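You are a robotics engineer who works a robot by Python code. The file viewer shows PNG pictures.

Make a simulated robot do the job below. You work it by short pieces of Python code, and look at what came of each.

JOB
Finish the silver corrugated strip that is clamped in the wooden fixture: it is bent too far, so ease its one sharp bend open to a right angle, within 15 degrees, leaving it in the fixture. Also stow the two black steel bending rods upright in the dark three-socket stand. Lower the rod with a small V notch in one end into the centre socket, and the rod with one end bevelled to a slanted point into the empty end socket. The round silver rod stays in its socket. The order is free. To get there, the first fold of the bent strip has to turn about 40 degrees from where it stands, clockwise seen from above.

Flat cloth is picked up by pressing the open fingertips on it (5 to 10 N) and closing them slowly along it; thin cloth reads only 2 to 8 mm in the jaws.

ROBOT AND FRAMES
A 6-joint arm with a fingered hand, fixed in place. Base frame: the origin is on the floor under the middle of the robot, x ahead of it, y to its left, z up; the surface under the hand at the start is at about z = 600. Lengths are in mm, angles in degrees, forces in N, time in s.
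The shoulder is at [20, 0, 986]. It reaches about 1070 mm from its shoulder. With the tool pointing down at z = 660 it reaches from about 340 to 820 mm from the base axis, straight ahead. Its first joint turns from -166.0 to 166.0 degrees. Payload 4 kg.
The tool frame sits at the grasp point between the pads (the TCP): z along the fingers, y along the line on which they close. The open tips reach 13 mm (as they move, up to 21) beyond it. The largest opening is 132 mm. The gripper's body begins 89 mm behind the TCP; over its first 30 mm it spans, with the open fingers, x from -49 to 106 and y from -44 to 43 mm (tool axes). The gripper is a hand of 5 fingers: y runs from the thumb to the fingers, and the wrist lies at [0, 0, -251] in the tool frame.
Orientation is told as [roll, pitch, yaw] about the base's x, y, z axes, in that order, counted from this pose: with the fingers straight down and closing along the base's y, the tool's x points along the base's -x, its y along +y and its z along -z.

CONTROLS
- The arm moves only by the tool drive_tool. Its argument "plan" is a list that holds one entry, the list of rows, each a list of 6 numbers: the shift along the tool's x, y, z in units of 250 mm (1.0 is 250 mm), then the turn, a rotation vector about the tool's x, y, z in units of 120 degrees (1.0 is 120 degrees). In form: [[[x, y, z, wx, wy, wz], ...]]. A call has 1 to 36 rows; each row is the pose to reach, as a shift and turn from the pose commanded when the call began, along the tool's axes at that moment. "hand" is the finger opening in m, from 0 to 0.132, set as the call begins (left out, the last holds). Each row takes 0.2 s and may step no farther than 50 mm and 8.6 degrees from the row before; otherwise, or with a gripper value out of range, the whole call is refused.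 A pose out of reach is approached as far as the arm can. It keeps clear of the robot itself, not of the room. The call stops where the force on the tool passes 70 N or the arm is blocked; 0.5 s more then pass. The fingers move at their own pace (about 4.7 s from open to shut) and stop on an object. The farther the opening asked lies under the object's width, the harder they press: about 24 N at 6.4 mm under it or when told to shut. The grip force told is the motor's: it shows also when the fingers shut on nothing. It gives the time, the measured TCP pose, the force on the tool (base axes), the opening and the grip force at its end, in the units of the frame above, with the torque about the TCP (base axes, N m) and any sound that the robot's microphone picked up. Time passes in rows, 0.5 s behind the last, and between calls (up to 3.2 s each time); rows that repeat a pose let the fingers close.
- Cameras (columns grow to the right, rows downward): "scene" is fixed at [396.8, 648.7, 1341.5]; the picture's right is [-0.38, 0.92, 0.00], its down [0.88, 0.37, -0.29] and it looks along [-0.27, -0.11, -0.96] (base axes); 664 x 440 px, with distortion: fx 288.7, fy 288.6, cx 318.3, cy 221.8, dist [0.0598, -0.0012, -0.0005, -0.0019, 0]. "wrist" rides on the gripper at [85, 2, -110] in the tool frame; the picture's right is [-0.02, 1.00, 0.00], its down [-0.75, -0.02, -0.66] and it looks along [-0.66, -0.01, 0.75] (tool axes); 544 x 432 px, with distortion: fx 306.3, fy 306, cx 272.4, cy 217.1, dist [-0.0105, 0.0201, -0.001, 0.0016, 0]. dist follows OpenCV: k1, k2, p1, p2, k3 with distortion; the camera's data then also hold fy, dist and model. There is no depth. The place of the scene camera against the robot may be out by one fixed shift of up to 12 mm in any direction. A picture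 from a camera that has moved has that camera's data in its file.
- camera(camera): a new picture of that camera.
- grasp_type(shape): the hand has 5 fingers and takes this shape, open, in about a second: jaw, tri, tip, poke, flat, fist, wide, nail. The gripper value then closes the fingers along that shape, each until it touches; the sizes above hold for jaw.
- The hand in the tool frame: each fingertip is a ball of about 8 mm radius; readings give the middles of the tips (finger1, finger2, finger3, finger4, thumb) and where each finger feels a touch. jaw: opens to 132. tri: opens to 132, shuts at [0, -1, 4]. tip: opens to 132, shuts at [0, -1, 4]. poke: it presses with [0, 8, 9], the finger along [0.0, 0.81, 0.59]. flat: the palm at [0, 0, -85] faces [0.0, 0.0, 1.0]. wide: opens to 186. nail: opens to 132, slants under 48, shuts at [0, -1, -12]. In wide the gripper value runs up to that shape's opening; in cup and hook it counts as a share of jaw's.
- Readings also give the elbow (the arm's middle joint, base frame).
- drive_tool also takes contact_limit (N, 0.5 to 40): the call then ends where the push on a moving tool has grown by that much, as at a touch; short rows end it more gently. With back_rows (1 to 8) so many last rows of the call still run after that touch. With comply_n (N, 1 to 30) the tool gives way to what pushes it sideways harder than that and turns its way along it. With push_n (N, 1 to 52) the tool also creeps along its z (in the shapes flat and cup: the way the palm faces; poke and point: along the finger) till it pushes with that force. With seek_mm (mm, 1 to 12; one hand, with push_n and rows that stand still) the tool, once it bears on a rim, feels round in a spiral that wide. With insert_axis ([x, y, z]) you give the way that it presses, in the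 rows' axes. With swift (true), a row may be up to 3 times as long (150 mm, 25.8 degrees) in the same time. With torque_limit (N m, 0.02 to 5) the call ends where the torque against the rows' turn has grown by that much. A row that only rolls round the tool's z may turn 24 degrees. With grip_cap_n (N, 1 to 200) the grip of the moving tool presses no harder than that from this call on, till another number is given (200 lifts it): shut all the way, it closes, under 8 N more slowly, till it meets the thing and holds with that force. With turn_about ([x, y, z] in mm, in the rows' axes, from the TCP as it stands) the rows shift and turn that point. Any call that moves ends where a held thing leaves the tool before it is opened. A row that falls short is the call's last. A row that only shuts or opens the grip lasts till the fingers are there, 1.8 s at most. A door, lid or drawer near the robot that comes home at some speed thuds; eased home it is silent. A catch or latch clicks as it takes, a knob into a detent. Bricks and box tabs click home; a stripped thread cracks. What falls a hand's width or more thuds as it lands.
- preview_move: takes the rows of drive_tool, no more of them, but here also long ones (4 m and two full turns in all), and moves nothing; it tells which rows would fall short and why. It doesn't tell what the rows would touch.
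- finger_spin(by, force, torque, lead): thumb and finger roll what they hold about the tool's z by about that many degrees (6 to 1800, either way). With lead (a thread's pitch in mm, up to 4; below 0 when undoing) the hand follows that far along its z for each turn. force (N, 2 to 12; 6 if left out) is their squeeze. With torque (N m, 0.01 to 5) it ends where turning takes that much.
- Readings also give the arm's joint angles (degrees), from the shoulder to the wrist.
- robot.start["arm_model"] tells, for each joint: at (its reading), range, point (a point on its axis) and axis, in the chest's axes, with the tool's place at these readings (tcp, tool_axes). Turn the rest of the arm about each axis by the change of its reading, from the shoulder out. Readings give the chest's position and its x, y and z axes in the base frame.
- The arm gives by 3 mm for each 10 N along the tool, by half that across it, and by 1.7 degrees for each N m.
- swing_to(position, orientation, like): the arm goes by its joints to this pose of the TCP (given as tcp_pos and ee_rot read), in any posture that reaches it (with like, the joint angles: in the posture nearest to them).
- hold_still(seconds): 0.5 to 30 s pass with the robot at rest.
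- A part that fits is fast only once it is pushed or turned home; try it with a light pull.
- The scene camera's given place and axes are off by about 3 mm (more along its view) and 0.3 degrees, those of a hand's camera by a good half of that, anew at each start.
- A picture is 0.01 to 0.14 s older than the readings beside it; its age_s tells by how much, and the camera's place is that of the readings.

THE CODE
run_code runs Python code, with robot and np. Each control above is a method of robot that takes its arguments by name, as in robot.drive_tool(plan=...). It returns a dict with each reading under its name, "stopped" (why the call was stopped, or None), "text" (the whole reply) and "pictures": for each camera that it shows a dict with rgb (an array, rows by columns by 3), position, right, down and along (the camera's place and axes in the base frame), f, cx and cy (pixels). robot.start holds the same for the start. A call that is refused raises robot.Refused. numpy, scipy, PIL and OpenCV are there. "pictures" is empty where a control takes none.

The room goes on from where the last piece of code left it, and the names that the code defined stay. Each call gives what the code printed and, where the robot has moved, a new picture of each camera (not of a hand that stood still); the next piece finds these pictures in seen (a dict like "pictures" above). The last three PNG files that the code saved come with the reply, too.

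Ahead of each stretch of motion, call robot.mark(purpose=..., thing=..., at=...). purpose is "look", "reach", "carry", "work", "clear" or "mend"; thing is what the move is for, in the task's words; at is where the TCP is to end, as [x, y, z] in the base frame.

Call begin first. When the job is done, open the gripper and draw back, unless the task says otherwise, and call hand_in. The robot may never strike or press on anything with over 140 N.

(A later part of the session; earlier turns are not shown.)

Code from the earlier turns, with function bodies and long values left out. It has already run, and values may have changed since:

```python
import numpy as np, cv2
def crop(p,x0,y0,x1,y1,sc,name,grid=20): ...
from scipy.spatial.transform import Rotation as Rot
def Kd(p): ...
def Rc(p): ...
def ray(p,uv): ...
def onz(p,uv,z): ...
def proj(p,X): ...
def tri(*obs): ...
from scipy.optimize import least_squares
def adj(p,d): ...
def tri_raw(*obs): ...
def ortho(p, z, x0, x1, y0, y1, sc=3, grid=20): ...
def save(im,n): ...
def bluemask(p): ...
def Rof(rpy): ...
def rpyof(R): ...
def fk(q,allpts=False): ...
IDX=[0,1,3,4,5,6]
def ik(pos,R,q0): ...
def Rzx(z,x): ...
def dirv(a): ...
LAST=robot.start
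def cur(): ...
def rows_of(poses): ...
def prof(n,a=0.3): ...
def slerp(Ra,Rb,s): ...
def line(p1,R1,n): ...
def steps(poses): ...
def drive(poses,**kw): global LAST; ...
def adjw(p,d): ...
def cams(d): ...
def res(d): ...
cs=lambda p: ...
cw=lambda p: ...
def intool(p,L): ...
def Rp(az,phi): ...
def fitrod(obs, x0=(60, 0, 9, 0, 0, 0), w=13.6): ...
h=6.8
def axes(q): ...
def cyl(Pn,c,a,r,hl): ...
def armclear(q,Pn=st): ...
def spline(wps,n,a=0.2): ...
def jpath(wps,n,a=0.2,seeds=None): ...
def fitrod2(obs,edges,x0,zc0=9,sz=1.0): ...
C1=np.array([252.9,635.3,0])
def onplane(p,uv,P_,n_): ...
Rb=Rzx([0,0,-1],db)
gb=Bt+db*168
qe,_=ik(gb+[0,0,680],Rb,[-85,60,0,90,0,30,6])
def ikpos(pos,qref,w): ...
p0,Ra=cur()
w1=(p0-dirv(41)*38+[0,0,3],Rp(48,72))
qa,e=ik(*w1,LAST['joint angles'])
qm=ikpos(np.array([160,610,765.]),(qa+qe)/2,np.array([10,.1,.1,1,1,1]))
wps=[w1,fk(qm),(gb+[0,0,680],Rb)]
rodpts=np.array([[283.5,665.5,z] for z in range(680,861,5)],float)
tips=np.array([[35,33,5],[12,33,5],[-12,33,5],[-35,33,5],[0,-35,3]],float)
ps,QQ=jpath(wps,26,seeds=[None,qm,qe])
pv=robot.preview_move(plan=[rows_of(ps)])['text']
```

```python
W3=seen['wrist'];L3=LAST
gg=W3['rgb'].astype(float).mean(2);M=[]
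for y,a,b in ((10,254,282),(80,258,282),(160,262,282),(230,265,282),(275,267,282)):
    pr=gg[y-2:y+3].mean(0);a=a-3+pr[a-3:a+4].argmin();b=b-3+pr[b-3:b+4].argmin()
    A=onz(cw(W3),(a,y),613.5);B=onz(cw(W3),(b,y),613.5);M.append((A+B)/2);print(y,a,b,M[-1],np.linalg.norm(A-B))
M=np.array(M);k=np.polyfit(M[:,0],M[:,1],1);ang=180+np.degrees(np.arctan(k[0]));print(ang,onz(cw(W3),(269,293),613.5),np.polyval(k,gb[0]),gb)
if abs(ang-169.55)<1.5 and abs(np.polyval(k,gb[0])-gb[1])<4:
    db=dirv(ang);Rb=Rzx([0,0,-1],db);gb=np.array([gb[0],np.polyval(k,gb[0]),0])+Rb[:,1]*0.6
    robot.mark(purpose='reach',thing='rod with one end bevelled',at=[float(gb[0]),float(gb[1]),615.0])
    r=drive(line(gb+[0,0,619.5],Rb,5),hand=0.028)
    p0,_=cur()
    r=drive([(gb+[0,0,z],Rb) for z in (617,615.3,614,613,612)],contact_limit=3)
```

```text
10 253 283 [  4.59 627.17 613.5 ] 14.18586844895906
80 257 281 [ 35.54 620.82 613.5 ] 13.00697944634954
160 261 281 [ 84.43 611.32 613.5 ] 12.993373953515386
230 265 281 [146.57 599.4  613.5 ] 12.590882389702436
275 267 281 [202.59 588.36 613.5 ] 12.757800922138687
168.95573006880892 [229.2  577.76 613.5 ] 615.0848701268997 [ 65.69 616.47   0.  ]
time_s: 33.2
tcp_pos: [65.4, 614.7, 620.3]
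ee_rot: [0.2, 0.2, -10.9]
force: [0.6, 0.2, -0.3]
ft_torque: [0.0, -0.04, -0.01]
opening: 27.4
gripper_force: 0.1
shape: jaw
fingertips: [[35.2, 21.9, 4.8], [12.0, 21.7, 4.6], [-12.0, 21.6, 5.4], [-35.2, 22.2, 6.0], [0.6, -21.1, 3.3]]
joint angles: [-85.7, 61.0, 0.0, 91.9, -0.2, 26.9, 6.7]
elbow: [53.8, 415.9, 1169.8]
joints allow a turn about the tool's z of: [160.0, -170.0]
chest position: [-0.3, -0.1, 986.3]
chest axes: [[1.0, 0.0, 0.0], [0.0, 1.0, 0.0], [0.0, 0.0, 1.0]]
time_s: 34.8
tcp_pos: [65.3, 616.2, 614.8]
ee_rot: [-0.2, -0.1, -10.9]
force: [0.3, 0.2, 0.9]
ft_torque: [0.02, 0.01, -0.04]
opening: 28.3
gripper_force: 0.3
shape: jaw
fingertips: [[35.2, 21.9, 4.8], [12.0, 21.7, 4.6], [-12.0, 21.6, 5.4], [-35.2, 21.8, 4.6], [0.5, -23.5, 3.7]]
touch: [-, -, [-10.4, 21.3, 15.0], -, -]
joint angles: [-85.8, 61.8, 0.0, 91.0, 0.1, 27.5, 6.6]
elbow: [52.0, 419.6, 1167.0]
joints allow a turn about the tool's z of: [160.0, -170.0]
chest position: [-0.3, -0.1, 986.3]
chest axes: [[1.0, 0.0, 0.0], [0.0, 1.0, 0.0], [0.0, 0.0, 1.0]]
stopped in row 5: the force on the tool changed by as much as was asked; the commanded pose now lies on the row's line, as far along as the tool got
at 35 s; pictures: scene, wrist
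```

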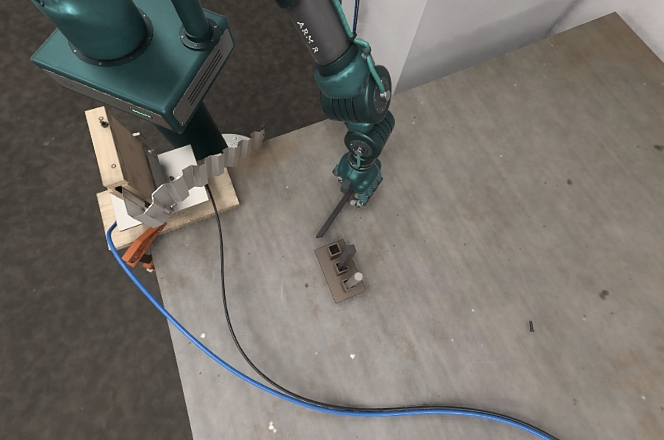

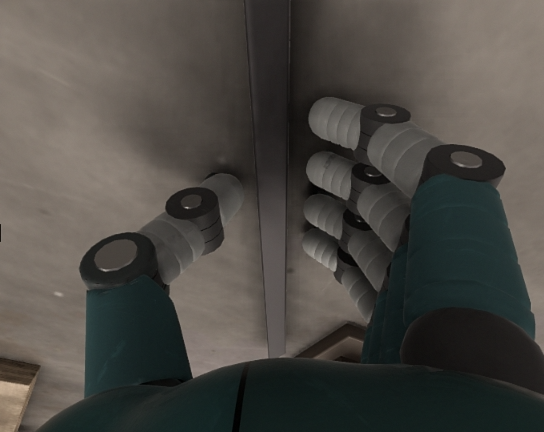

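```python
p0,Ra=cur()
r=drive([(p0+[0,0,-0.8]-Ra[:,1]*0.7,Ra)]*2,hand=0.0)
p0,Ra=cur()
qe,e=ik(C1-9*dirv(52)+[0,0,862],Rp(52,88),[-70,63,0,123,-77,-110,14]);print(qe,e)
qs=np.array(LAST['joint angles'])
w1=(p0+[-8,0,60],Rp(169,8));qa,e=ik(*w1,qs);print(qa,e)
qm=ikpos(np.array([75,640,810.]),qa*0.55+qe*0.45,np.array([.5,.1,.1,1,1,1]));print(qm)
qn=ikpos(np.array([190,625,866.]),qa*0.15+qe*0.85,np.array([.5,.1,.1,1,1,1]));print(qn)
wps=[w1,fk(qm),fk(qn),fk(qe)];seeds=[None,qm,qn,qe]
ps,QQ=jpath(wps,28,seeds=seeds);print(steps(ps))
for (p,R),q in zip(ps,QQ): print(p.round(0),q.round(0),armclear(q),'tip',(p+R@[-168,0,16]).round(0),'top',(p+R@[82,0,6]).round(0))
print(robot.preview_move(plan=[rows_of(ps)])['text'])
```

```text
time_s: 35.6
tcp_pos: [65.8, 614.9, 614.7]
ee_rot: [-0.2, -0.1, -10.9]
force: [0.7, 0.6, 0.8]
ft_torque: [0.01, -0.06, -0.01]
opening: 13.8
gripper_force: 0.0
shape: jaw
fingertips: [[35.1, 14.9, 4.7], [12.0, 14.9, 5.6], [-12.5, 14.1, 4.9], [-35.3, 14.9, 4.4], [-0.7, -16.7, 3.4]]
touch: [-, -, [-10.7, 9.8, 10.0], [-33.5, 7.5, 8.0], [-1.0, -6.7, 2.7]]
joint angles: [-85.7, 61.7, 0.0, 91.2, 0.0, 27.3, 6.6]
elbow: [49.6, 416.6, 1166.3]
joints allow a turn about the tool's z of: [160.0, -170.0]
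chest position: [-0.3, -0.1, 986.3]
chest axes: [[1.0, 0.0, 0.0], [0.0, 1.0, 0.0], [0.0, 0.0, 1.0]]
[ -69.54   61.86    0.    124.32  -77.28 -107.99   13.99] 0.0
[-81.95  55.5    0.    94.14  -9.21  29.62   7.56] 0.0
[-68.16  45.78   0.   124.16 -39.12 -32.55  10.45]
[-67.09  55.12   0.   132.81 -67.01 -87.76  13.02]
(np.float64(23.162564558859216), np.float64(6.770847695302073))
[ 65. 615. 618.] [-86.  61.   0.  91.  -0.  27.   7.] (238, 254) tip [230. 583. 601.] top [-15. 631. 613.]
[ 64. 615. 629.] [-85.  60.   0.  92.  -2.  28.   7.] (241, 256) tip [228. 583. 608.] top [-17. 631. 626.]
[ 61. 615. 646.] [-84.  58.   0.  92.  -5.  29.   7.] (244, 260) tip [224. 583. 618.] top [-20. 631. 646.]
[ 59. 615. 668.] [-82.  56.   0.  94.  -8.  30.   7.] (245, 262) tip [220. 583. 632.] top [-22. 631. 672.]
[ 56. 615. 691.] [-81.  54.   0.  96. -12.  28.   8.] (242, 258) tip [215. 584. 644.] top [-24. 631. 700.]
[ 54. 618. 711.] [-79.  51.   0.  99. -16.  24.   8.] (234, 245) tip [209. 587. 652.] top [-25. 634. 726.]
[ 52. 621. 726.] [-77.  49.   0. 102. -20.  18.   9.] (222, 229) tip [203. 591. 655.] top [-25. 639. 747.]
[ 51. 626. 739.] [-75.  48.   0. 106. -24.  11.   9.] (209, 210) tip [196. 595. 658.] top [-24. 646. 766.]
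[ 51. 630. 751.] [-73.  47.   0. 109. -27.   3.   9.] (196, 192) tip [190. 599. 660.] top [-21. 652. 784.]
[ 53. 635. 763.] [-72.  46.   0. 113. -29.  -5.  10.] (185, 174) tip [185. 602. 663.] top [-16. 658. 801.]
[ 57. 638. 776.] [-71.  46.   0. 116. -32. -12.  10.] (175, 157) tip [182. 604. 667.] top [ -9. 662. 818.]
[ 62. 640. 788.] [-70.  46.   0. 119. -34. -20.  10.] (167, 142) tip [180. 605. 672.] top [  0. 666. 836.]
[ 69. 640. 801.] [-69.  46.   0. 122. -37. -27.  10.] (161, 130) tip [179. 605. 677.] top [ 11. 668. 852.]
[ 77. 640. 813.] [-68.  46.   0. 125. -40. -34.  11.] (157, 121) tip [179. 604. 683.] top [ 24. 668. 869.]
[ 86. 638. 824.] [-67.  46.   0. 127. -43. -41.  11.] (154, 116) tip [179. 602. 688.] top [ 38. 667. 884.]
[ 96. 635. 834.] [-67.  47.   0. 130. -46. -48.  11.] (149, 114) tip [179. 598. 692.] top [ 54. 665. 898.]
[108. 632. 843.] [-66.  47.   0. 132. -49. -54.  11.] (143, 112) tip [181. 595. 696.] top [ 71. 662. 910.]
[120. 628. 851.] [-66.  48.   0. 133. -52. -61.  12.] (135, 111) tip [183. 593. 698.] top [ 90. 659. 921.]
[134. 626. 857.] [-66.  50.   0. 134. -55. -67.  12.] (127, 107) tip [187. 592. 700.] top [109. 655. 929.]
[149. 624. 861.] [-66.  51.   0. 135. -59. -73.  12.] (119, 101) tip [192. 593. 701.] top [130. 652. 936.]
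[165. 624. 864.] [-66.  53.   0. 134. -62. -79.  13.] (111, 97) tip [199. 596. 701.] top [151. 650. 940.]
[182. 624. 865.] [-67.  54.   0. 134. -65. -85.  13.] (103, 94) tip [208. 602. 700.] top [173. 648. 944.]
[199. 626. 866.] [-67.  56.   0. 132. -69. -91.  13.] (96, 92) tip [218. 610. 700.] top [194. 646. 946.]
[215. 628. 867.] [-68.  58.   0. 130. -71. -96.  13.] (89, 88) tip [230. 619. 699.] top [214. 644. 947.]
[229. 629. 866.] [ -69.   59.    0.  128.  -74. -101.   14.] (83, 85) tip [240. 627. 697.] top [230. 642. 947.]
[239. 629. 864.] [ -69.   61.    0.  126.  -76. -105.   14.] (78, 85) tip [247. 632. 696.] top [243. 639. 946.]
[245. 628. 863.] [ -69.   62.    0.  125.  -77. -107.   14.] (75, 86) tip [252. 635. 694.] top [250. 636. 944.]
[247. 628. 862.] [ -70.   62.    0.  124.  -77. -108.   14.] (74, 87) tip [254. 636. 694.] top [253. 635. 944.]
every row is in reach
fingertips at the last pose, as now bent (base frame): [[262.0, 624.0, 896.0], [262.0, 623.0, 873.0], [261.0, 623.0, 849.0], [260.0, 622.0, 826.0], [235.0, 641.0, 861.0]]
at 36 s; pictures: scene, wrist
```

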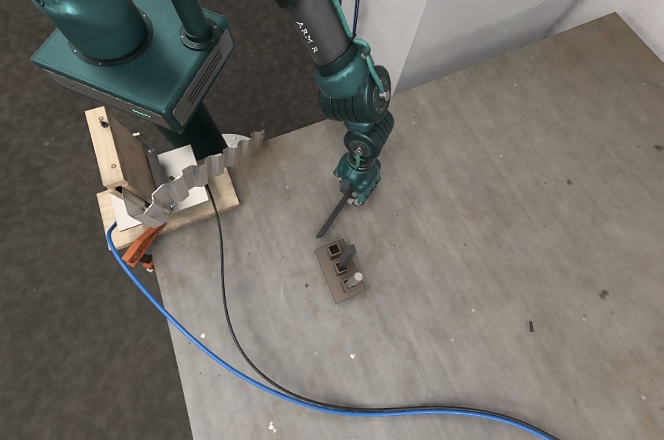

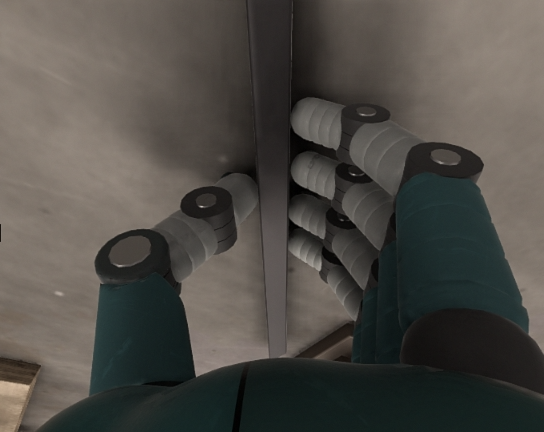

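```python
r=robot.camera(camera='wrist');print(r['text']);crop(r['pictures']['wrist'],0,0,544,432,1,'a.png',0)
```

```text
taken
at 36 s; pictures: a.png
```

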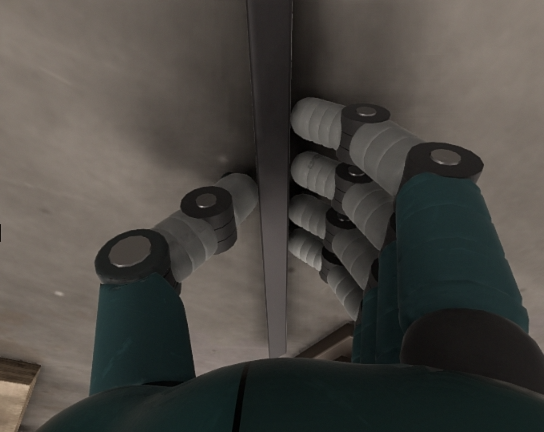

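```python
r=drive([cur()],hand=0.0)
if r['gripper_force']>20 and r['opening']>9:
    p0,Ra=cur();wps[0]=(p0+[-8,0,60],Rp(169,6))
    qe,e=ik(C1-14*dirv(52)+[0,0,862],Rp(52,88),qe);wps[-1]=fk(qe);seeds[-1]=qe
    ps,QQ=jpath(wps,29,a=0.25,seeds=seeds);pv=robot.preview_move(plan=[rows_of(ps)])['text'];print(pv,steps(ps))
    if pv.startswith('every row'):
        robot.mark(purpose='carry',thing='rod with one end bevelled',at=[247.0,628.0,780.0])
        r=drive(ps)
```

```text
time_s: 36.4
tcp_pos: [65.6, 615.2, 613.8]
ee_rot: [-0.2, -0.1, -10.8]
force: [0.7, 0.2, 1.3]
mean force: [0.92, 1.1, 2.1]
ft_torque: [0.08, 0.03, 0.06]
opening: 10.5
gripper_force: 23.9
shape: jaw
fingertips: [[34.9, 12.2, 5.1], [11.6, 12.2, 4.5], [-12.4, 11.3, 4.8], [-35.2, 12.2, 5.7], [-0.5, -15.2, 1.7]]
touch: [[34.7, 5.7, 4.8], [11.8, 5.9, 5.1], [-10.6, 6.7, 6.6], [-35.0, 5.9, 4.4], [-0.2, -8.0, 2.2]]
joint angles: [-85.8, 61.7, 0.0, 91.2, 0.1, 27.2, 6.6]
elbow: [49.9, 417.4, 1164.9]
joints allow a turn about the tool's z of: [160.0, -170.0]
chest position: [-0.3, -0.1, 986.3]
chest axes: [[1.0, 0.0, 0.0], [0.0, 1.0, 0.0], [0.0, 0.0, 1.0]]
every row is in reach
fingertips at the last pose, as now bent (base frame): [[257.0, 621.0, 897.0], [257.0, 620.0, 874.0], [256.0, 620.0, 850.0], [256.0, 619.0, 827.0], [233.0, 634.0, 862.0]] (np.float64(22.234958784556873), np.float64(6.8809978652794985))
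time_s: 43.5
tcp_pos: [243.5, 623.2, 862.3]
ee_rot: [-3.6, 88.0, -131.7]
force: [0.2, -0.2, -3.2]
ft_torque: [-0.06, 0.0, 0.01]
opening: 10.8
gripper_force: 23.8
shape: jaw
fingertips: [[34.9, 12.2, 5.1], [11.6, 12.2, 4.5], [-12.4, 11.3, 4.8], [-35.2, 12.2, 5.7], [-0.5, -15.2, 1.7]]
touch: [[35.2, 5.6, 4.8], [11.9, 6.1, 4.5], [-10.8, 5.2, 6.0], [-34.9, 5.9, 4.8], [0.0, -8.2, 3.1]]
joint angles: [-69.8, 61.3, 0.0, 125.5, -75.7, -108.4, 15.8]
elbow: [165.4, 390.2, 1168.3]
joints allow a turn about the tool's z of: [150.0, -190.0]
chest position: [-0.3, -0.1, 986.3]
chest axes: [[1.0, 0.0, 0.0], [0.0, 1.0, 0.0], [0.0, 0.0, 1.0]]
at 44 s; pictures: scene, wrist
```

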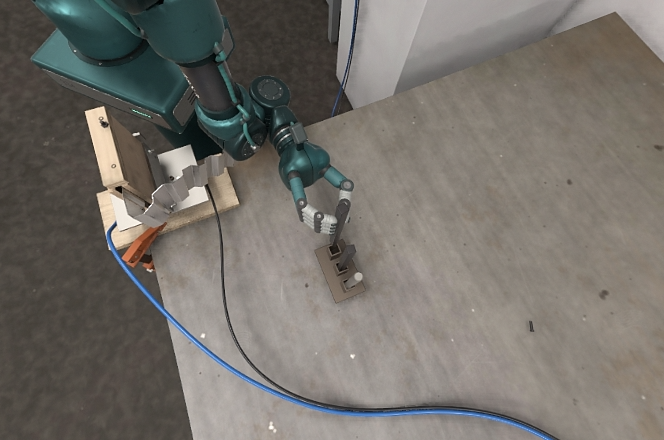

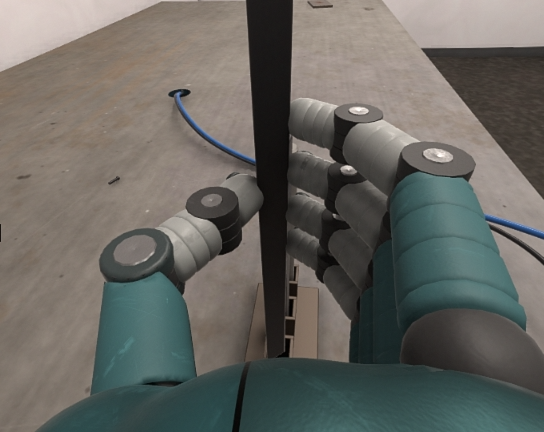

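```python
Wj=seen['wrist'];Sj=seen['scene'];Lj=LAST
crop(Sj,315,190,375,280,12,'b.png',10)
a1=crop(Wj,235,0,315,30,10,'c.png',10);a2=crop(Wj,235,285,315,365,10,'c.png',10);save(np.vstack([a1,np.clip(a2.astype(int)*1.8,0,255).astype(np.uint8)]),'c.png')
crop(Sj,170,60,320,200,7,'a.png',10)
```

```text
at 44 s; pictures: b.png, c.png, a.png
```

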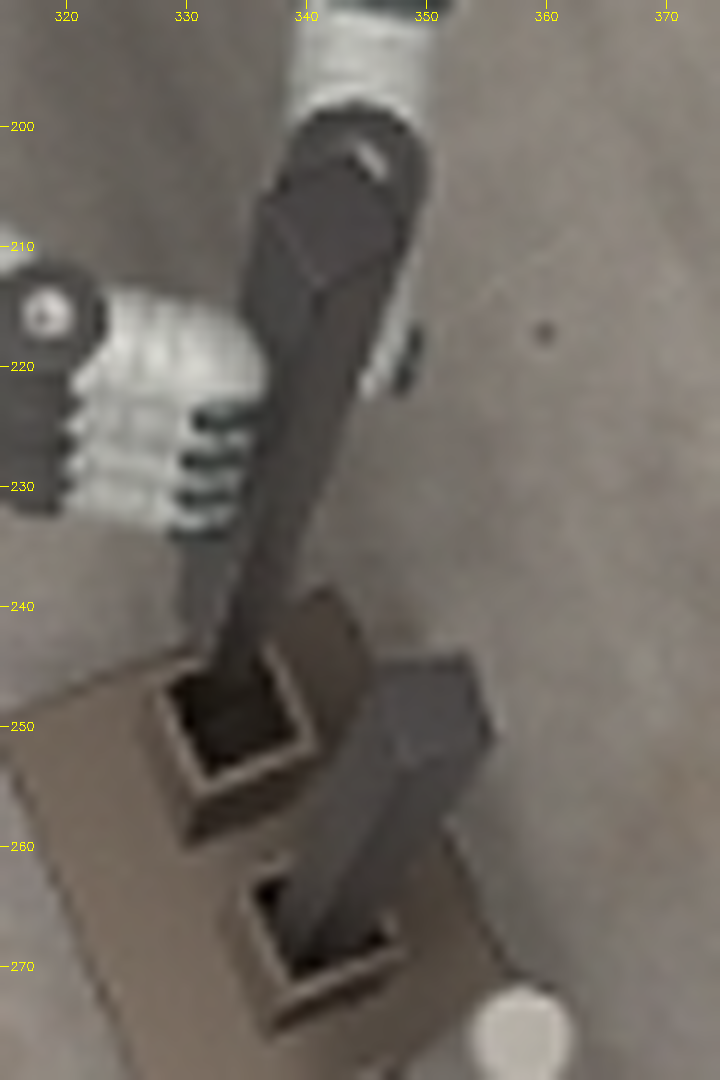

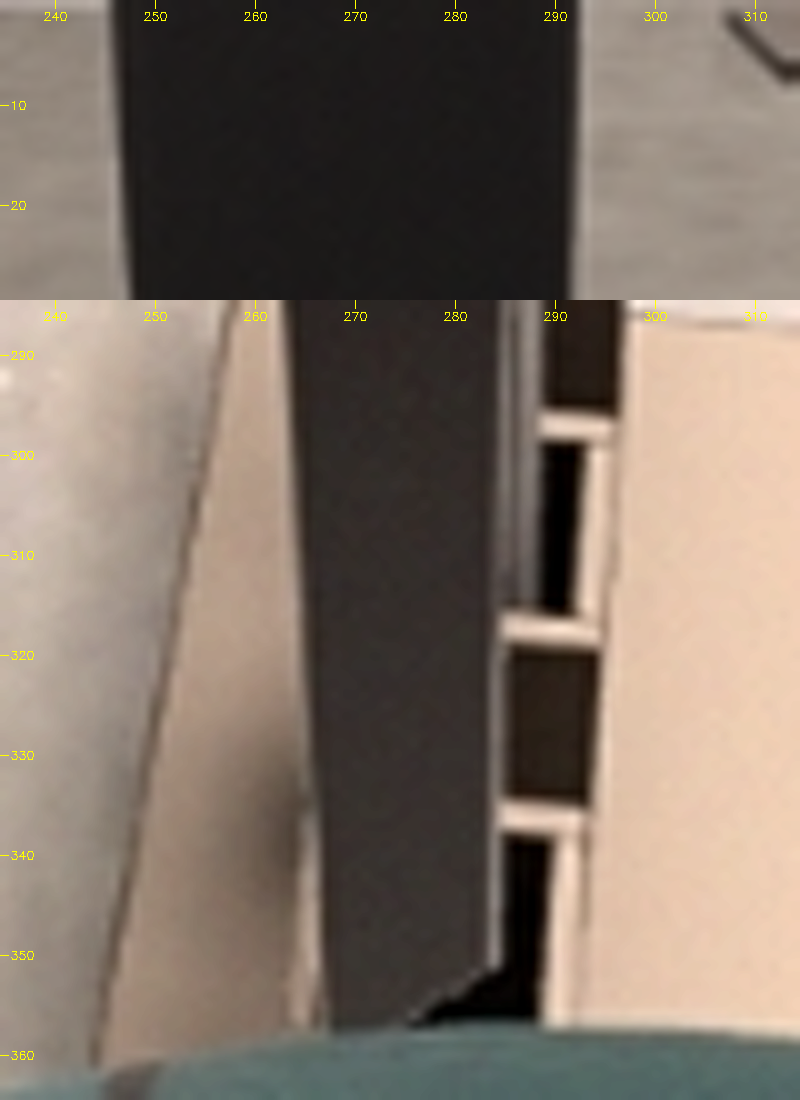

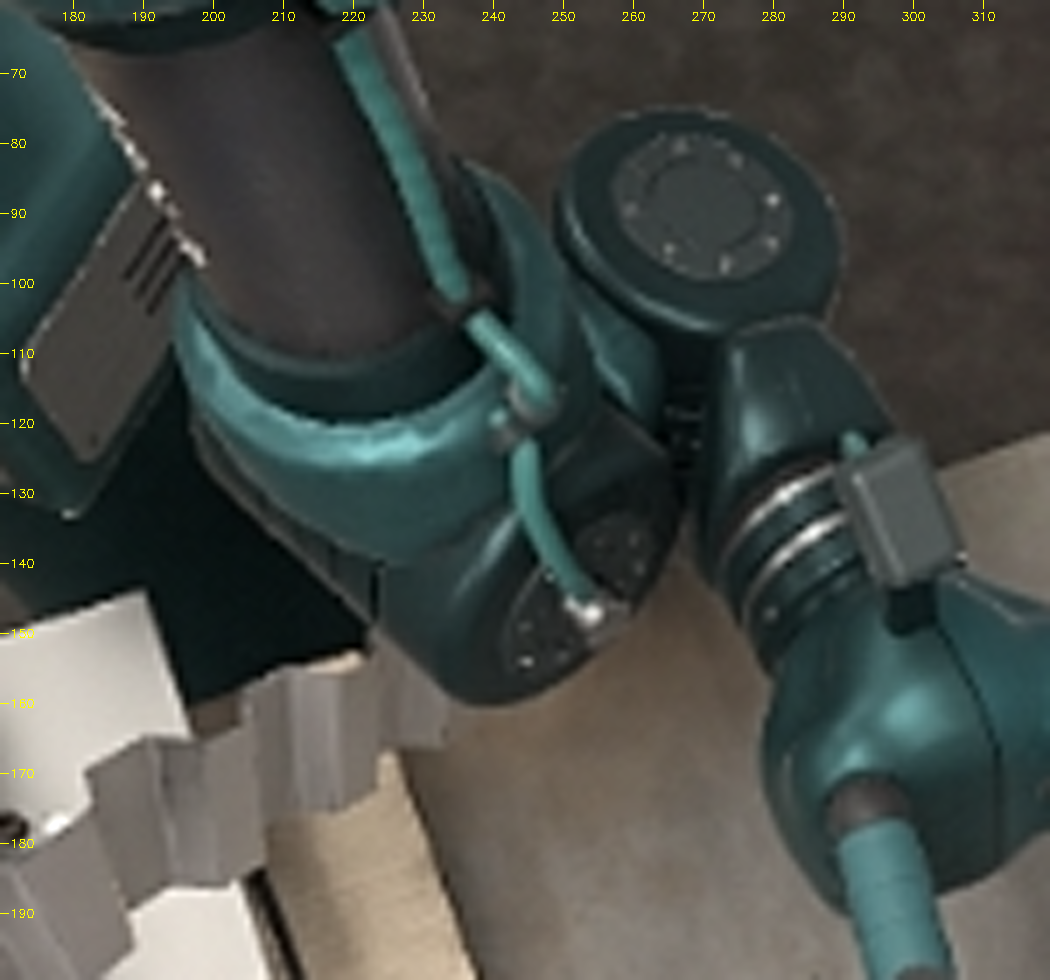

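```python
Tw=intool(cw(Wj),Lj);Ts=intool(cs(Sj),Lj);Lb=249.5
x,fu=fitrod2([(Ts,(0,h,-h),(336.2,207),.7),(Ts,(0,h,h),(341,213.7),.7),(Ts,(0,-h,h),(348.2,209.3),.7),(Ts,(0,-h,-h),(343.3,202.3),.8),
 (Ts,(-238.5,h,h),(332.3,245.7),1),(Ts,(-238.5,h,-h),(329,241.5),1),(Tw,(-238.5,h,-h),(284.5,351),.6)],
 [(Tw,(-h,-h),(245.6,5),.5),(Tw,(h,-h),(292.6,5),.5),(Tw,(-h,-h),(266.7,345),.4),(Tw,(h,-h),(284.2,345),.4),(Tw,(-h,-h),(263.2,290),.4),(Tw,(h,-h),(284.6,290),.4)],[81,0,7,0,1,0],zc0=8)
print(x,fu)
p0,Ra=cur();Rr=Rot.from_rotvec(np.radians(x[3:])).as_matrix();tipT=Rr@[-Lb,0,0]+x[:3]
print('tip tool',tipT,'tip',p0+Ra@tipT,'top',p0+Ra@x[:3],'az',np.degrees(np.arctan2((Ra@Rr)[1,2],(Ra@Rr)[0,2])))
print('socket far right inner',onz(cw(Wj),(290,338),674),'outer',onz(cw(Wj),(293.5,335.2),674),'left outer',onz(cw(Wj),(263,355),674), 'scene',onz(cs(Sj),(334,248.8),674))
striptop=np.array([[369.4,293.5,850],[336,318,848],[288.4,321.3,839],[264,326,830],[229,330,808],[214,329,794],[184,334.4,776],[171.7,335,764],[137,338,740],[92,342,711],[28,348,676]])
st=np.vstack([np.linspace(a,b,8) for a,b in zip(striptop,striptop[1:])])
up=(Ra@Rr)[:,0];ax=np.cross(up,[0,0,1]);R1=Rot.from_rotvec([0,0,np.radians(-1)]).as_matrix()@Rot.from_rotvec(ax).as_matrix()@Ra;print('lean',np.degrees(np.linalg.norm(ax)))
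tip0=p0+Ra@tipT;ps=[]
for i,z in enumerate([tip0[2]-1,tip0[2]-3.5,tip0[2]-7,tip0[2]-11]+list(np.linspace(tip0[2]-15.5,615,14))+[612,609.5,607]):
    s=[.3,.7,1][min(i,2)];R=slerp(Ra,R1,s);t=tip0+(C1-tip0)*s;t[2]=z;ps.append((t-R@tipT,R))
for i in (2,-1):
    q,e=ik(*ps[i],LAST['joint angles']);print(ps[i][0],q,e,armclear(q,st))
print(robot.preview_move(plan=[rows_of(ps)])['text'])
```

```text
[79.63 -1.07  6.62  4.19  1.27  0.32] [-1.11 -0.53 -0.27  0.79  0.72 -0.07 -0.01 -0.75  0.54  0.59  0.42 -0.26 -0.98  0.15  0.52 -0.93 -0.21 -0.38 -0.08  1.71  0.38]
tip tool [-169.8    -2.67   12.12] tip [244.93 629.95 692.19] top [248.59 631.15 941.66] az 56.08815948619253
socket far right inner [267.12 636.   674.  ] outer [271.43 636.02 674.  ] left outer [238.07 639.11 674.  ] scene [252.79 635.56 674.  ]
lean 0.8839786585347307
[248.85 627.8  855.23] [ -70.02   62.95    0.    123.4   -75.87 -109.75   15.05] 0.0 (70, 80)
[248.85 627.8  777.04] [ -70.54   71.73    0.    118.17  -67.38 -111.37   24.2 ] 0.0 (21, 34)
every row is in reach
fingertips at the last pose, as now bent (base frame): [[262.0, 625.0, 812.0], [262.0, 625.0, 789.0], [262.0, 624.0, 765.0], [262.0, 624.0, 742.0], [239.0, 639.0, 777.0]]
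at 44 s; pictures: scene, wrist
```

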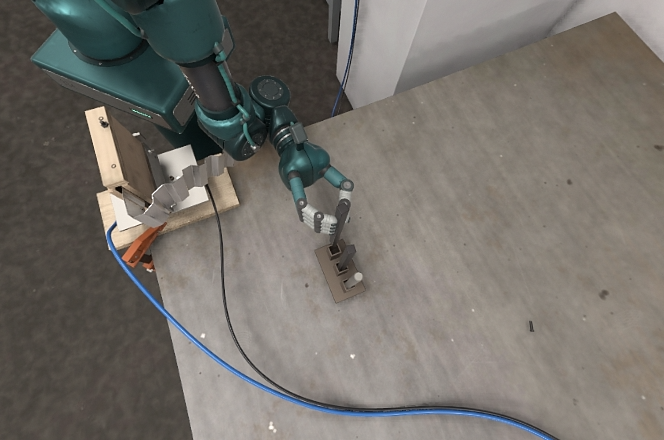

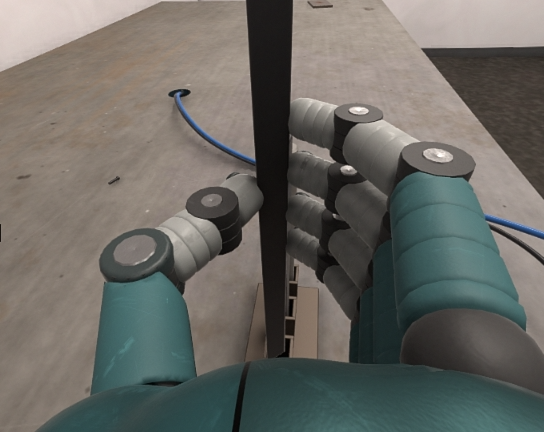

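```python
robot.mark(purpose='carry',thing='rod with one end bevelled',at=[float(v) for v in ps[-2][0]])
r=drive(ps,contact_limit=3)
```

```text
time_s: 45.7
tcp_pos: [249.1, 628.0, 842.0]
ee_rot: [16.8, 88.7, -112.1]
force: [0.0, 0.2, -2.1]
ft_torque: [0.01, -0.01, 0.01]
opening: 10.8
gripper_force: 23.9
shape: jaw
fingertips: [[34.9, 12.2, 5.1], [11.6, 12.2, 4.5], [-12.4, 11.3, 4.8], [-35.2, 12.2, 5.7], [-0.5, -15.2, 1.7]]
touch: [[34.7, 6.3, 4.7], [12.0, 6.4, 4.1], [-11.4, 6.7, 5.0], [-35.2, 5.4, 5.2], [0.3, -7.7, 3.2]]
joint angles: [-70.0, 64.3, 0.0, 122.7, -73.8, -109.8, 17.2]
elbow: [169.3, 401.4, 1147.4]
joints allow a turn about the tool's z of: [150.0, -190.0]
chest position: [-0.3, -0.1, 986.3]
chest axes: [[1.0, 0.0, 0.0], [0.0, 1.0, 0.0], [0.0, 0.0, 1.0]]
stopped in row 8: the force on the tool changed by as much as was asked; the commanded pose now lies on the row's line, as far along as the tool got
at 46 s; pictures: scene, wrist
```

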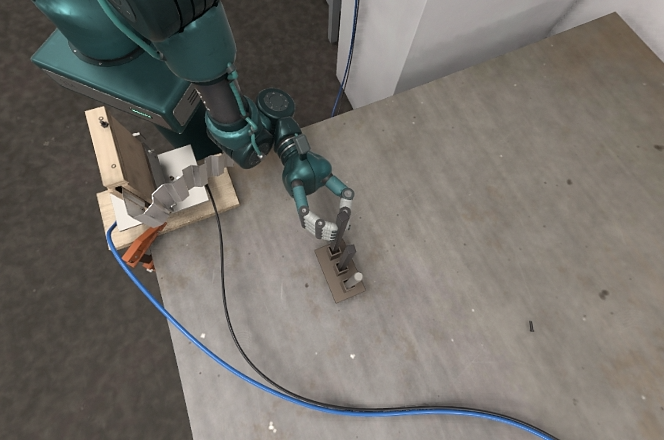

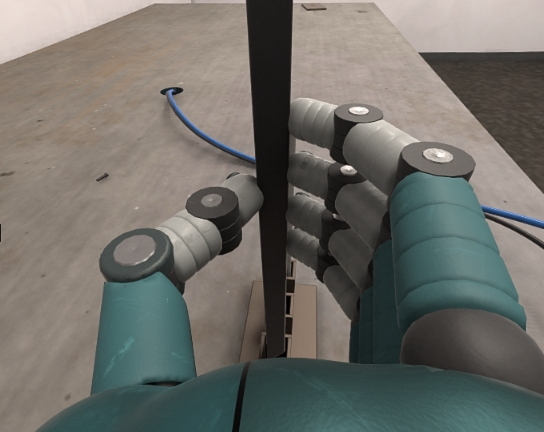

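```python
Wk=seen['wrist'];Sk=seen['scene'];Lk=LAST
p0,Ra=cur();print('tip',p0+Ra@tipT)
cor=[p0+Ra@(Rr@np.array(v)+x[:3]) for v in [(-Lb,-h,-h),(-Lb,-h,h),(-238.5,h,h),(-238.5,h,-h)]]
for c_ in cor: print(c_,'along',(c_-C1)@dirv(45),'left',(c_-C1)@dirv(135))
sq=[C1+dirv(45)*a+dirv(135)*b+[0,0,673] for a,b in[(10,10),(10,-10),(-10,-10),(-10,10)]]
def over(p,x0,y0,x1,y1,sc,sets,gain=1.6):
    im=np.clip(crop(p,x0,y0,x1,y1,sc,'t.jpg',5).astype(int)*gain,0,255).astype(np.uint8)
    for P_,col in sets:
        for u in proj(p,P_): cv2.circle(im,(int((u[0]-x0+.5)*sc),int((u[1]-y0+.5)*sc)),3,col,-1)
    return im
save(over(cs(Sk),320,230,352,265,24,[(cor,(255,0,0)),(sq,(0,255,0))]),'a.png')
save(over(cw(Wk),250,320,305,365,18,[(cor,(255,0,0)),(sq,(0,255,0))]),'b.png')
```

```text
tip [253.18 635.54 671.96]
[243.72 633.82 671.96] along -7.540988481182169 left 5.444761838406812
[251.46 645.   671.96] along 5.840153857173157 left 7.874785282484773
[262.64 637.25 682.96] along 8.26667247808072 left -5.505044300192608
[254.89 626.07 682.96] along -5.114469860274606 left -7.935067744270569
at 46 s; pictures: a.png, b.png
```

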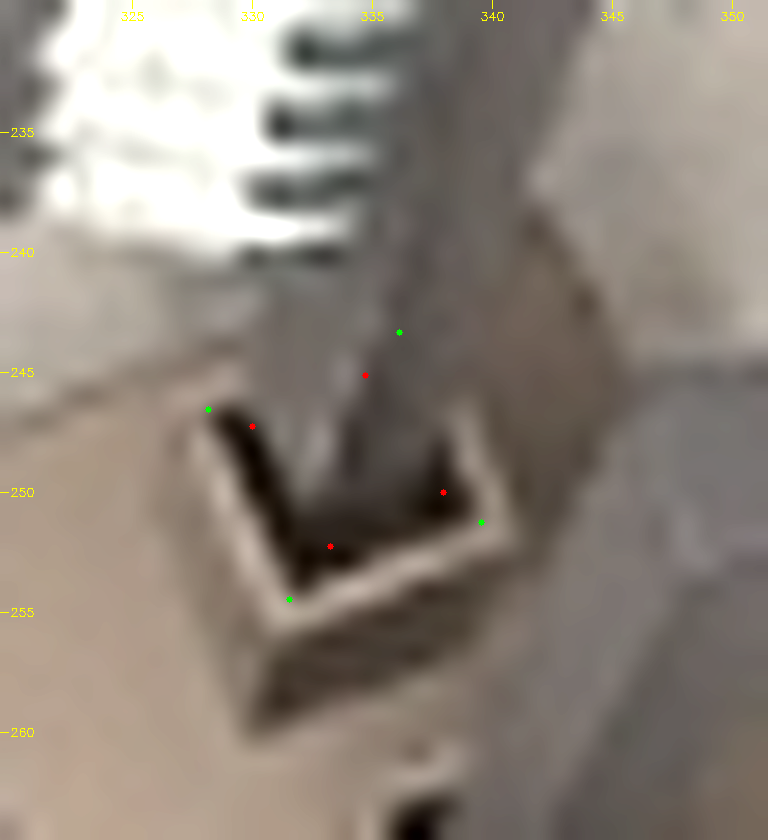

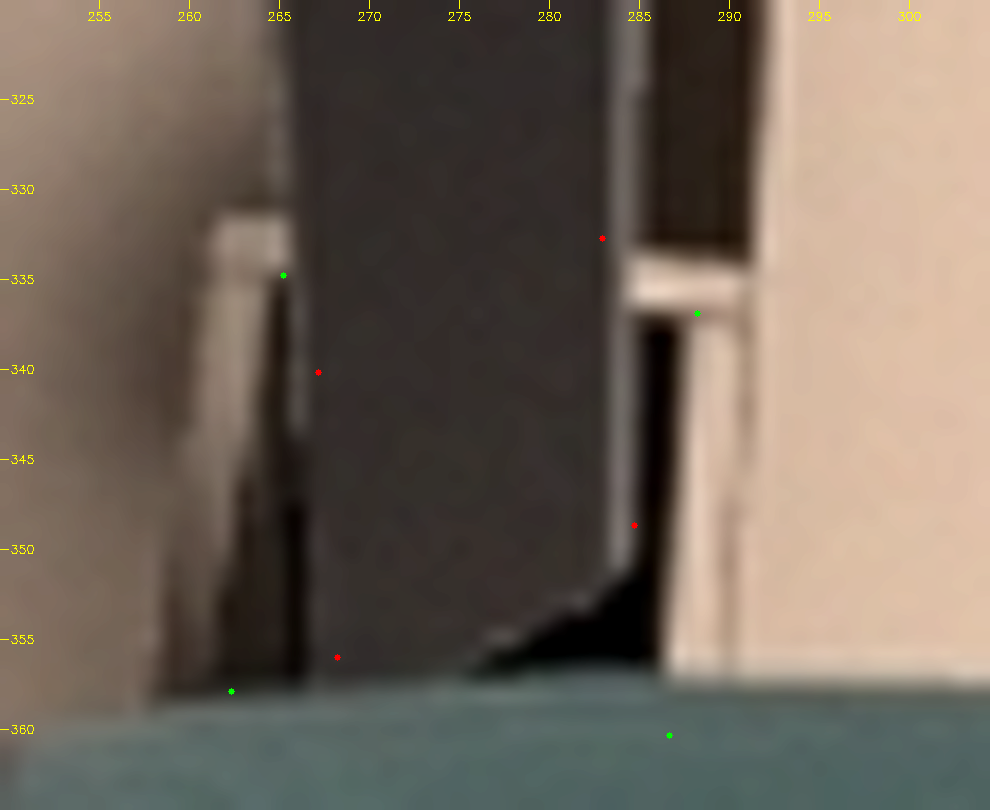

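```python
p0,Ra=cur();d=dirv(45)*4.2
ps=[(p0+d*0.3+[0,0,2],Ra),(p0+d+[0,0,2],Ra),(p0+d+[0,0,-0.5],Ra)]+[(np.r_[(p0+d)[:2],z],Ra) for z in list(np.linspace(838,786,12))+[783,780.5,778]]
robot.mark(purpose='carry',thing='rod with one end bevelled',at=[float(v) for v in ps[-2][0]])
r=drive(ps,contact_limit=3)
```

```text
time_s: 50.1
tcp_pos: [252.8, 631.9, 779.5]
ee_rot: [15.7, 88.7, -113.4]
force: [0.1, -0.1, -3.5]
ft_torque: [-0.02, 0.04, -0.03]
opening: 10.8
gripper_force: 23.9
shape: jaw
fingertips: [[34.9, 12.2, 5.1], [12.2, 12.3, 4.0], [-12.1, 10.7, 4.9], [-34.7, 10.2, 5.1], [0.0, -14.8, 3.1]]
touch: [[35.4, 6.2, 5.6], [11.9, 6.0, 3.6], [-10.9, 6.2, 3.5], [-33.4, 4.6, 4.8], [0.2, -7.9, 2.4]]
joint angles: [-70.2, 71.6, 0.0, 117.6, -68.6, -110.6, 22.8]
elbow: [169.2, 417.9, 1090.0]
joints allow a turn about the tool's z of: [150.0, -190.0]
chest position: [-0.3, -0.1, 986.3]
chest axes: [[1.0, 0.0, 0.0], [0.0, 1.0, 0.0], [0.0, 0.0, 1.0]]
stopped in row 18: the force on the tool changed by as much as was asked; the commanded pose now lies on the row's line, as far along as the tool got
at 50 s; pictures: scene, wrist
```

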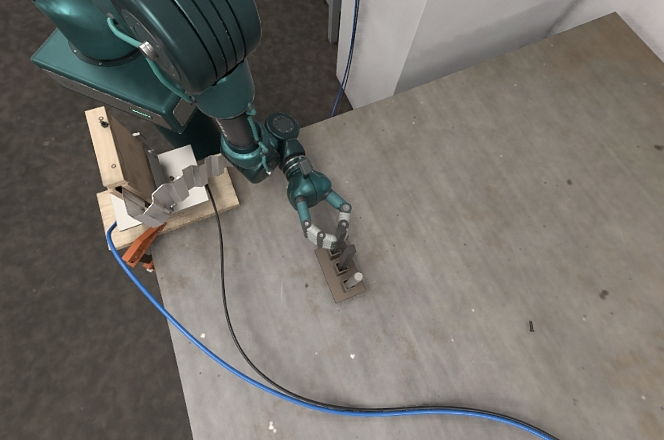

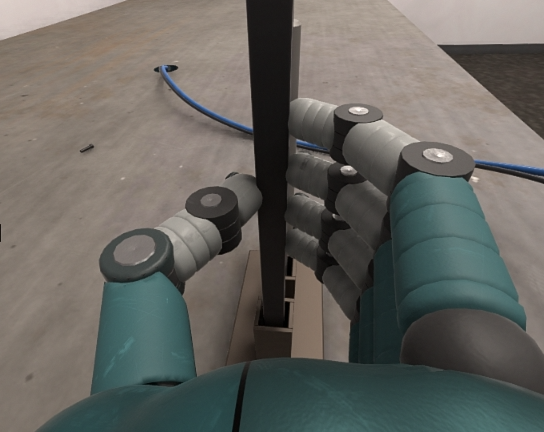

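```python
robot.mark(purpose='clear',thing='rod with one end bevelled',at=[float(v) for v in cur()[0]])
r=drive([cur()],hand=0.054)
p0,Ra=cur()
Rs=Rof([0,0,-11]);gs=np.array([276.2,323.7,0])
qe,e=ik(gs+[0,0,890],Rs,[-50,20,0,125,0,30,-30]);print(qe,e)
w1=(p0-dirv(51)*32+[0,0,50],Rp(60,86));qa,e=ik(*w1,LAST['joint angles']);print(qa,e)
qm=ikpos(np.array([245,480,900.]),qa*0.5+qe*0.5,np.array([.3,.1,.1,1,1,1]));print(qm)
wps=[w1,fk(qm),fk(qe)];seeds=[None,qm,qe]
ps,QQ=jpath(wps,27,a=0.22,seeds=seeds);print(steps(ps))
rodpts=np.array([[*(C1+dirv(-45)*(3+(z-673)*0.05))[:2],z] for z in range(680,861,5)],float)
for (p,R),q in zip(ps,QQ): print(p.round(0),q.round(0),armclear(q,st),round(min(np.linalg.norm(rodpts-(p+R@t),axis=1).min() for t in tips)-17))
print(robot.preview_move(plan=[rows_of(ps)])['text'])
```

```text
time_s: 51.8
tcp_pos: [252.9, 631.9, 779.6]
ee_rot: [16.4, 88.8, -112.5]
force: [1.0, 0.7, -0.6]
mean force: [0.0, -0.2, -0.65]
ft_torque: [0.01, 0.01, 0.0]
opening: 52.6
gripper_force: 0.1
shape: jaw
fingertips: [[34.9, 34.7, 5.2], [11.9, 34.4, 5.2], [-11.8, 34.5, 4.8], [-35.0, 33.7, 4.8], [0.3, -36.1, 3.0]]
joint angles: [-70.2, 71.6, 0.0, 117.6, -68.4, -110.6, 23.0]
elbow: [169.2, 417.9, 1090.0]
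joints allow a turn about the tool's z of: [150.0, -190.0]
chest position: [-0.3, -0.1, 986.3]
chest axes: [[1.0, 0.0, 0.0], [0.0, 1.0, 0.0], [0.0, 0.0, 1.0]]
[-51.61  17.17   0.   127.33  -0.01  35.5  -27.38] 0.0
[ -67.99   60.41    0.    130.28  -50.43 -100.37   40.6 ] 0.0
[-51.29  23.66   0.   142.96 -24.84 -32.5    6.61]
(np.float64(22.98980921563141), np.float64(7.441380658816618))
[252. 631. 783.] [ -70.   71.    0.  118.  -67. -110.   24.] (22, 36) 7
[248. 628. 792.] [ -70.   69.    0.  120.  -64. -108.   27.] (32, 34) 6
[242. 622. 806.] [ -69.   66.    0.  124.  -59. -106.   32.] (49, 37) 5
[235. 612. 823.] [ -68.   62.    0.  128.  -53. -102.   38.] (65, 46) 10
[230. 598. 840.] [-67.  57.   0. 133. -46. -97.  44.] (85, 55) 22
[227. 582. 855.] [-66.  52.   0. 137. -41. -91.  46.] (105, 61) 36
[228. 566. 867.] [-64.  47.   0. 141. -36. -84.  45.] (124, 73) 51
[230. 552. 876.] [-62.  43.   0. 143. -33. -77.  43.] (144, 83) 66
[233. 539. 883.] [-60.  39.   0. 144. -31. -71.  39.] (163, 96) 78
[236. 528. 889.] [-58.  36.   0. 145. -30. -64.  34.] (182, 108) 89
[238. 517. 893.] [-56.  33.   0. 145. -28. -58.  28.] (200, 120) 98
[241. 507. 897.] [-55.  30.   0. 145. -28. -51.  23.] (218, 133) 105
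[242. 498. 899.] [-53.  27.   0. 144. -27. -44.  17.] (234, 144) 110
[244. 488. 900.] [-52.  25.   0. 144. -26. -38.  11.] (249, 154) 115
[245. 478. 900.] [-51.  23.   0. 143. -25. -31.   6.] (263, 165) 120
[247. 467. 898.] [-50.  22.   0. 142. -23. -25.   1.] (274, 175) 125
[249. 455. 894.] [-50.  20.   0. 141. -22. -18.  -4.] (283, 184) 131
[251. 441. 890.] [-49.  19.   0. 139. -20. -12.  -8.] (290, 193) 140
[255. 426. 886.] [-49.  19.   0. 138. -17.  -5. -11.] (294, 201) 150
[259. 411. 882.] [-49.  18.   0. 136. -15.   2. -15.] (297, 208) 163
[263. 394. 879.] [-50.  18.   0. 135. -12.   9. -18.] (299, 216) 178
[267. 376. 878.] [-50.  17.   0. 133.  -9.  15. -20.] (300, 223) 194
[271. 359. 880.] [-50.  17.   0. 131.  -6.  22. -23.] (302, 231) 211
[274. 344. 883.] [-51.  17.   0. 130.  -4.  27. -25.] (303, 238) 226
[275. 333. 886.] [-51.  17.   0. 128.  -2.  32. -26.] (305, 244) 238
[276. 326. 889.] [-52.  17.   0. 128.  -0.  35. -27.] (306, 248) 246
[276. 324. 890.] [-52.  17.   0. 127.  -0.  35. -27.] (306, 249) 248
every row is in reach
fingertips at the last pose, as now bent (base frame): [[247.0, 364.0, 884.0], [269.0, 359.0, 884.0], [293.0, 355.0, 884.0], [315.0, 350.0, 884.0], [267.0, 288.0, 886.0]]
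at 52 s; pictures: scene, wrist
```

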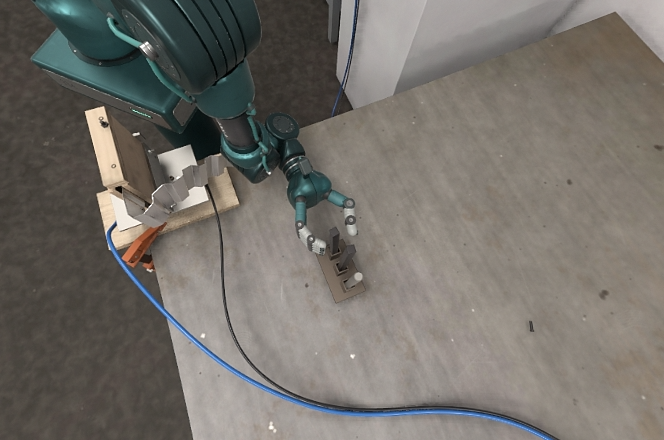

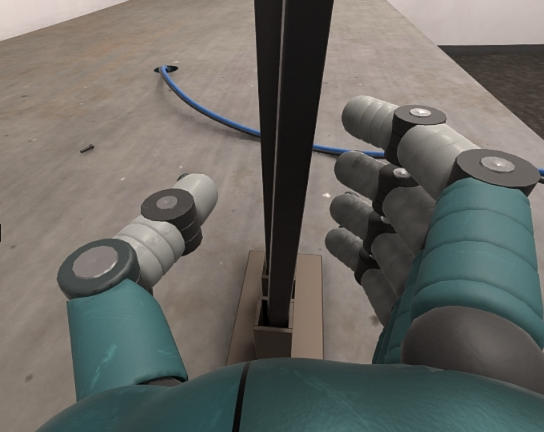

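```python
Sm=seen['scene'];crop(Sm,315,215,375,300,10,'a.png',10)
top=onz(cs(Sm),(334.5,231),859);print(top)
rodpts=np.linspace(C1+[0,0,673],top,40)
w1=(p0-dirv(51)*36+dirv(-39)*5+[0,0,52],Rp(60,86));qa,e=ik(*w1,LAST['joint angles'])
qm=ikpos(np.array([250,485,915.]),qa*0.5+qe*0.5,np.array([.3,.1,.1,1,1,1]))
wps=[w1,fk(qm),fk(qe)];seeds=[None,qm,qe]
ps,QQ=jpath(wps,27,a=0.22,seeds=seeds);print(steps(ps))
c1=[min(armclear(q,st)) for q in QQ];c2=[round(min(np.linalg.norm(rodpts-(p+R@t),axis=1).min() for t in tips)-17) for p,R in ps];print(c1,c2,[round(p[2]) for p,R in ps],QQ[:,3].max())
pv=robot.preview_move(plan=[rows_of(ps)])['text'];print(pv)
if min(c1)>=18 and min(c2)>=4 and pv.startswith('every row'):
    robot.mark(purpose='reach',thing='silver corrugated strip',at=[276.0,324.0,806.0])
    r=drive(ps)
```

```text
[262.27 629.88 859.  ]
(np.float64(23.935289440725093), np.float64(7.6345113030804255))
[23, 33, 36, 45, 51, 57, 72, 85, 100, 113, 127, 140, 152, 164, 176, 187, 196, 205, 212, 219, 225, 231, 236, 242, 246, 248, 249] [9, 9, 11, 17, 31, 46, 62, 76, 86, 96, 105, 115, 120, 125, 128, 132, 137, 144, 153, 165, 180, 196, 213, 229, 241, 249, 252] [783, 792, 807, 823, 841, 857, 870, 880, 889, 896, 903, 908, 912, 914, 915, 913, 909, 905, 899, 894, 889, 886, 885, 886, 888, 889, 890] 144.8655014324108
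every row is in reach
fingertips at the last pose, as now bent (base frame): [[247.0, 364.0, 884.0], [269.0, 359.0, 884.0], [293.0, 355.0, 884.0], [315.0, 350.0, 884.0], [267.0, 288.0, 886.0]]
time_s: 57.9
tcp_pos: [274.5, 322.3, 888.2]
ee_rot: [0.0, -0.1, -11.3]
force: [0.2, -0.1, -0.4]
ft_torque: [-0.02, 0.01, -0.01]
opening: 52.8
gripper_force: 0.0
shape: jaw
fingertips: [[34.9, 34.7, 5.2], [11.9, 34.4, 5.2], [-11.8, 34.5, 4.8], [-35.0, 33.7, 4.8], [0.6, -36.5, 3.6]]
joint angles: [-51.8, 16.9, 0.0, 127.8, 0.1, 35.1, -27.0]
elbow: [123.9, 135.4, 1412.0]
joints allow a turn about the tool's z of: [200.0, -140.0]
chest position: [-0.3, -0.1, 986.3]
chest axes: [[1.0, 0.0, 0.0], [0.0, 1.0, 0.0], [0.0, 0.0, 1.0]]
at 58 s; pictures: scene, wrist, a.png
```

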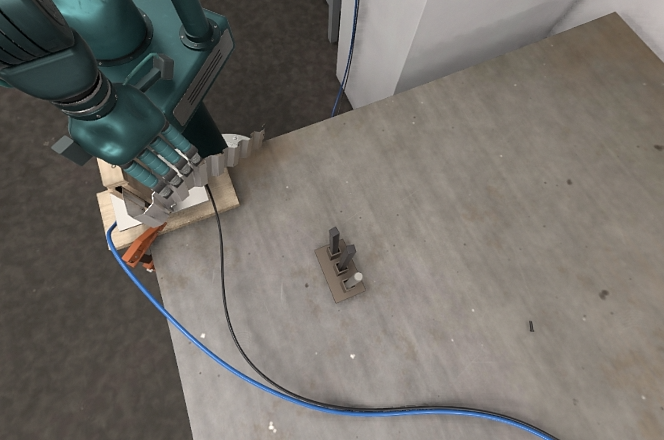

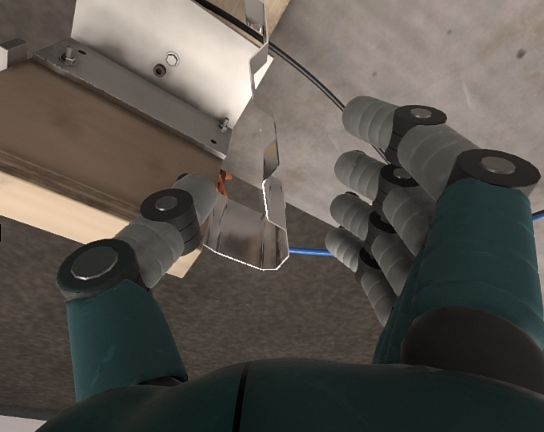

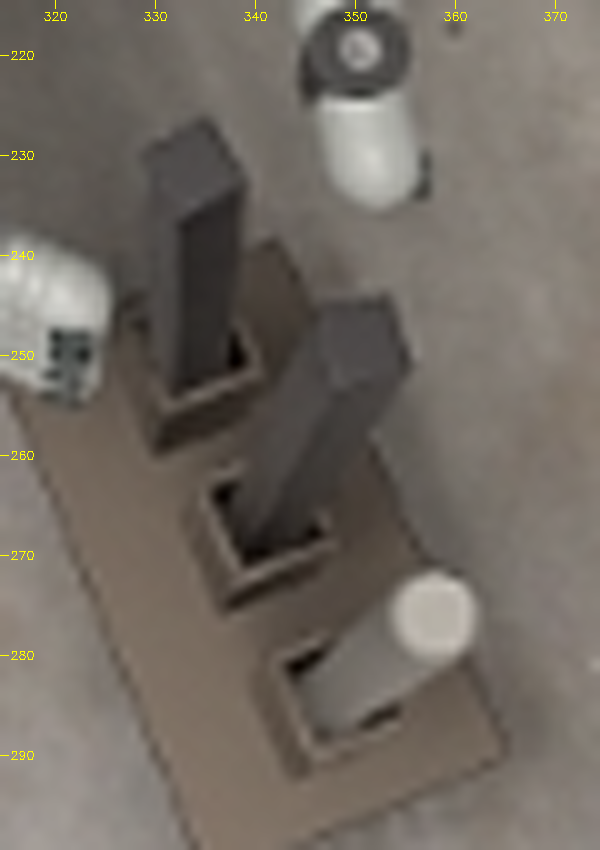

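```python
W5=seen['wrist'];S5=seen['scene'];L5=LAST
crop(W5,190,150,310,285,8,'a.png',10)
crop(W5,200,0,310,190,6,'b.png',10)
save(ortho(cw(W5),850,230,400,220,350,6,10),'c.png')
```

```text
at 58 s; pictures: a.png, b.png, c.png
```

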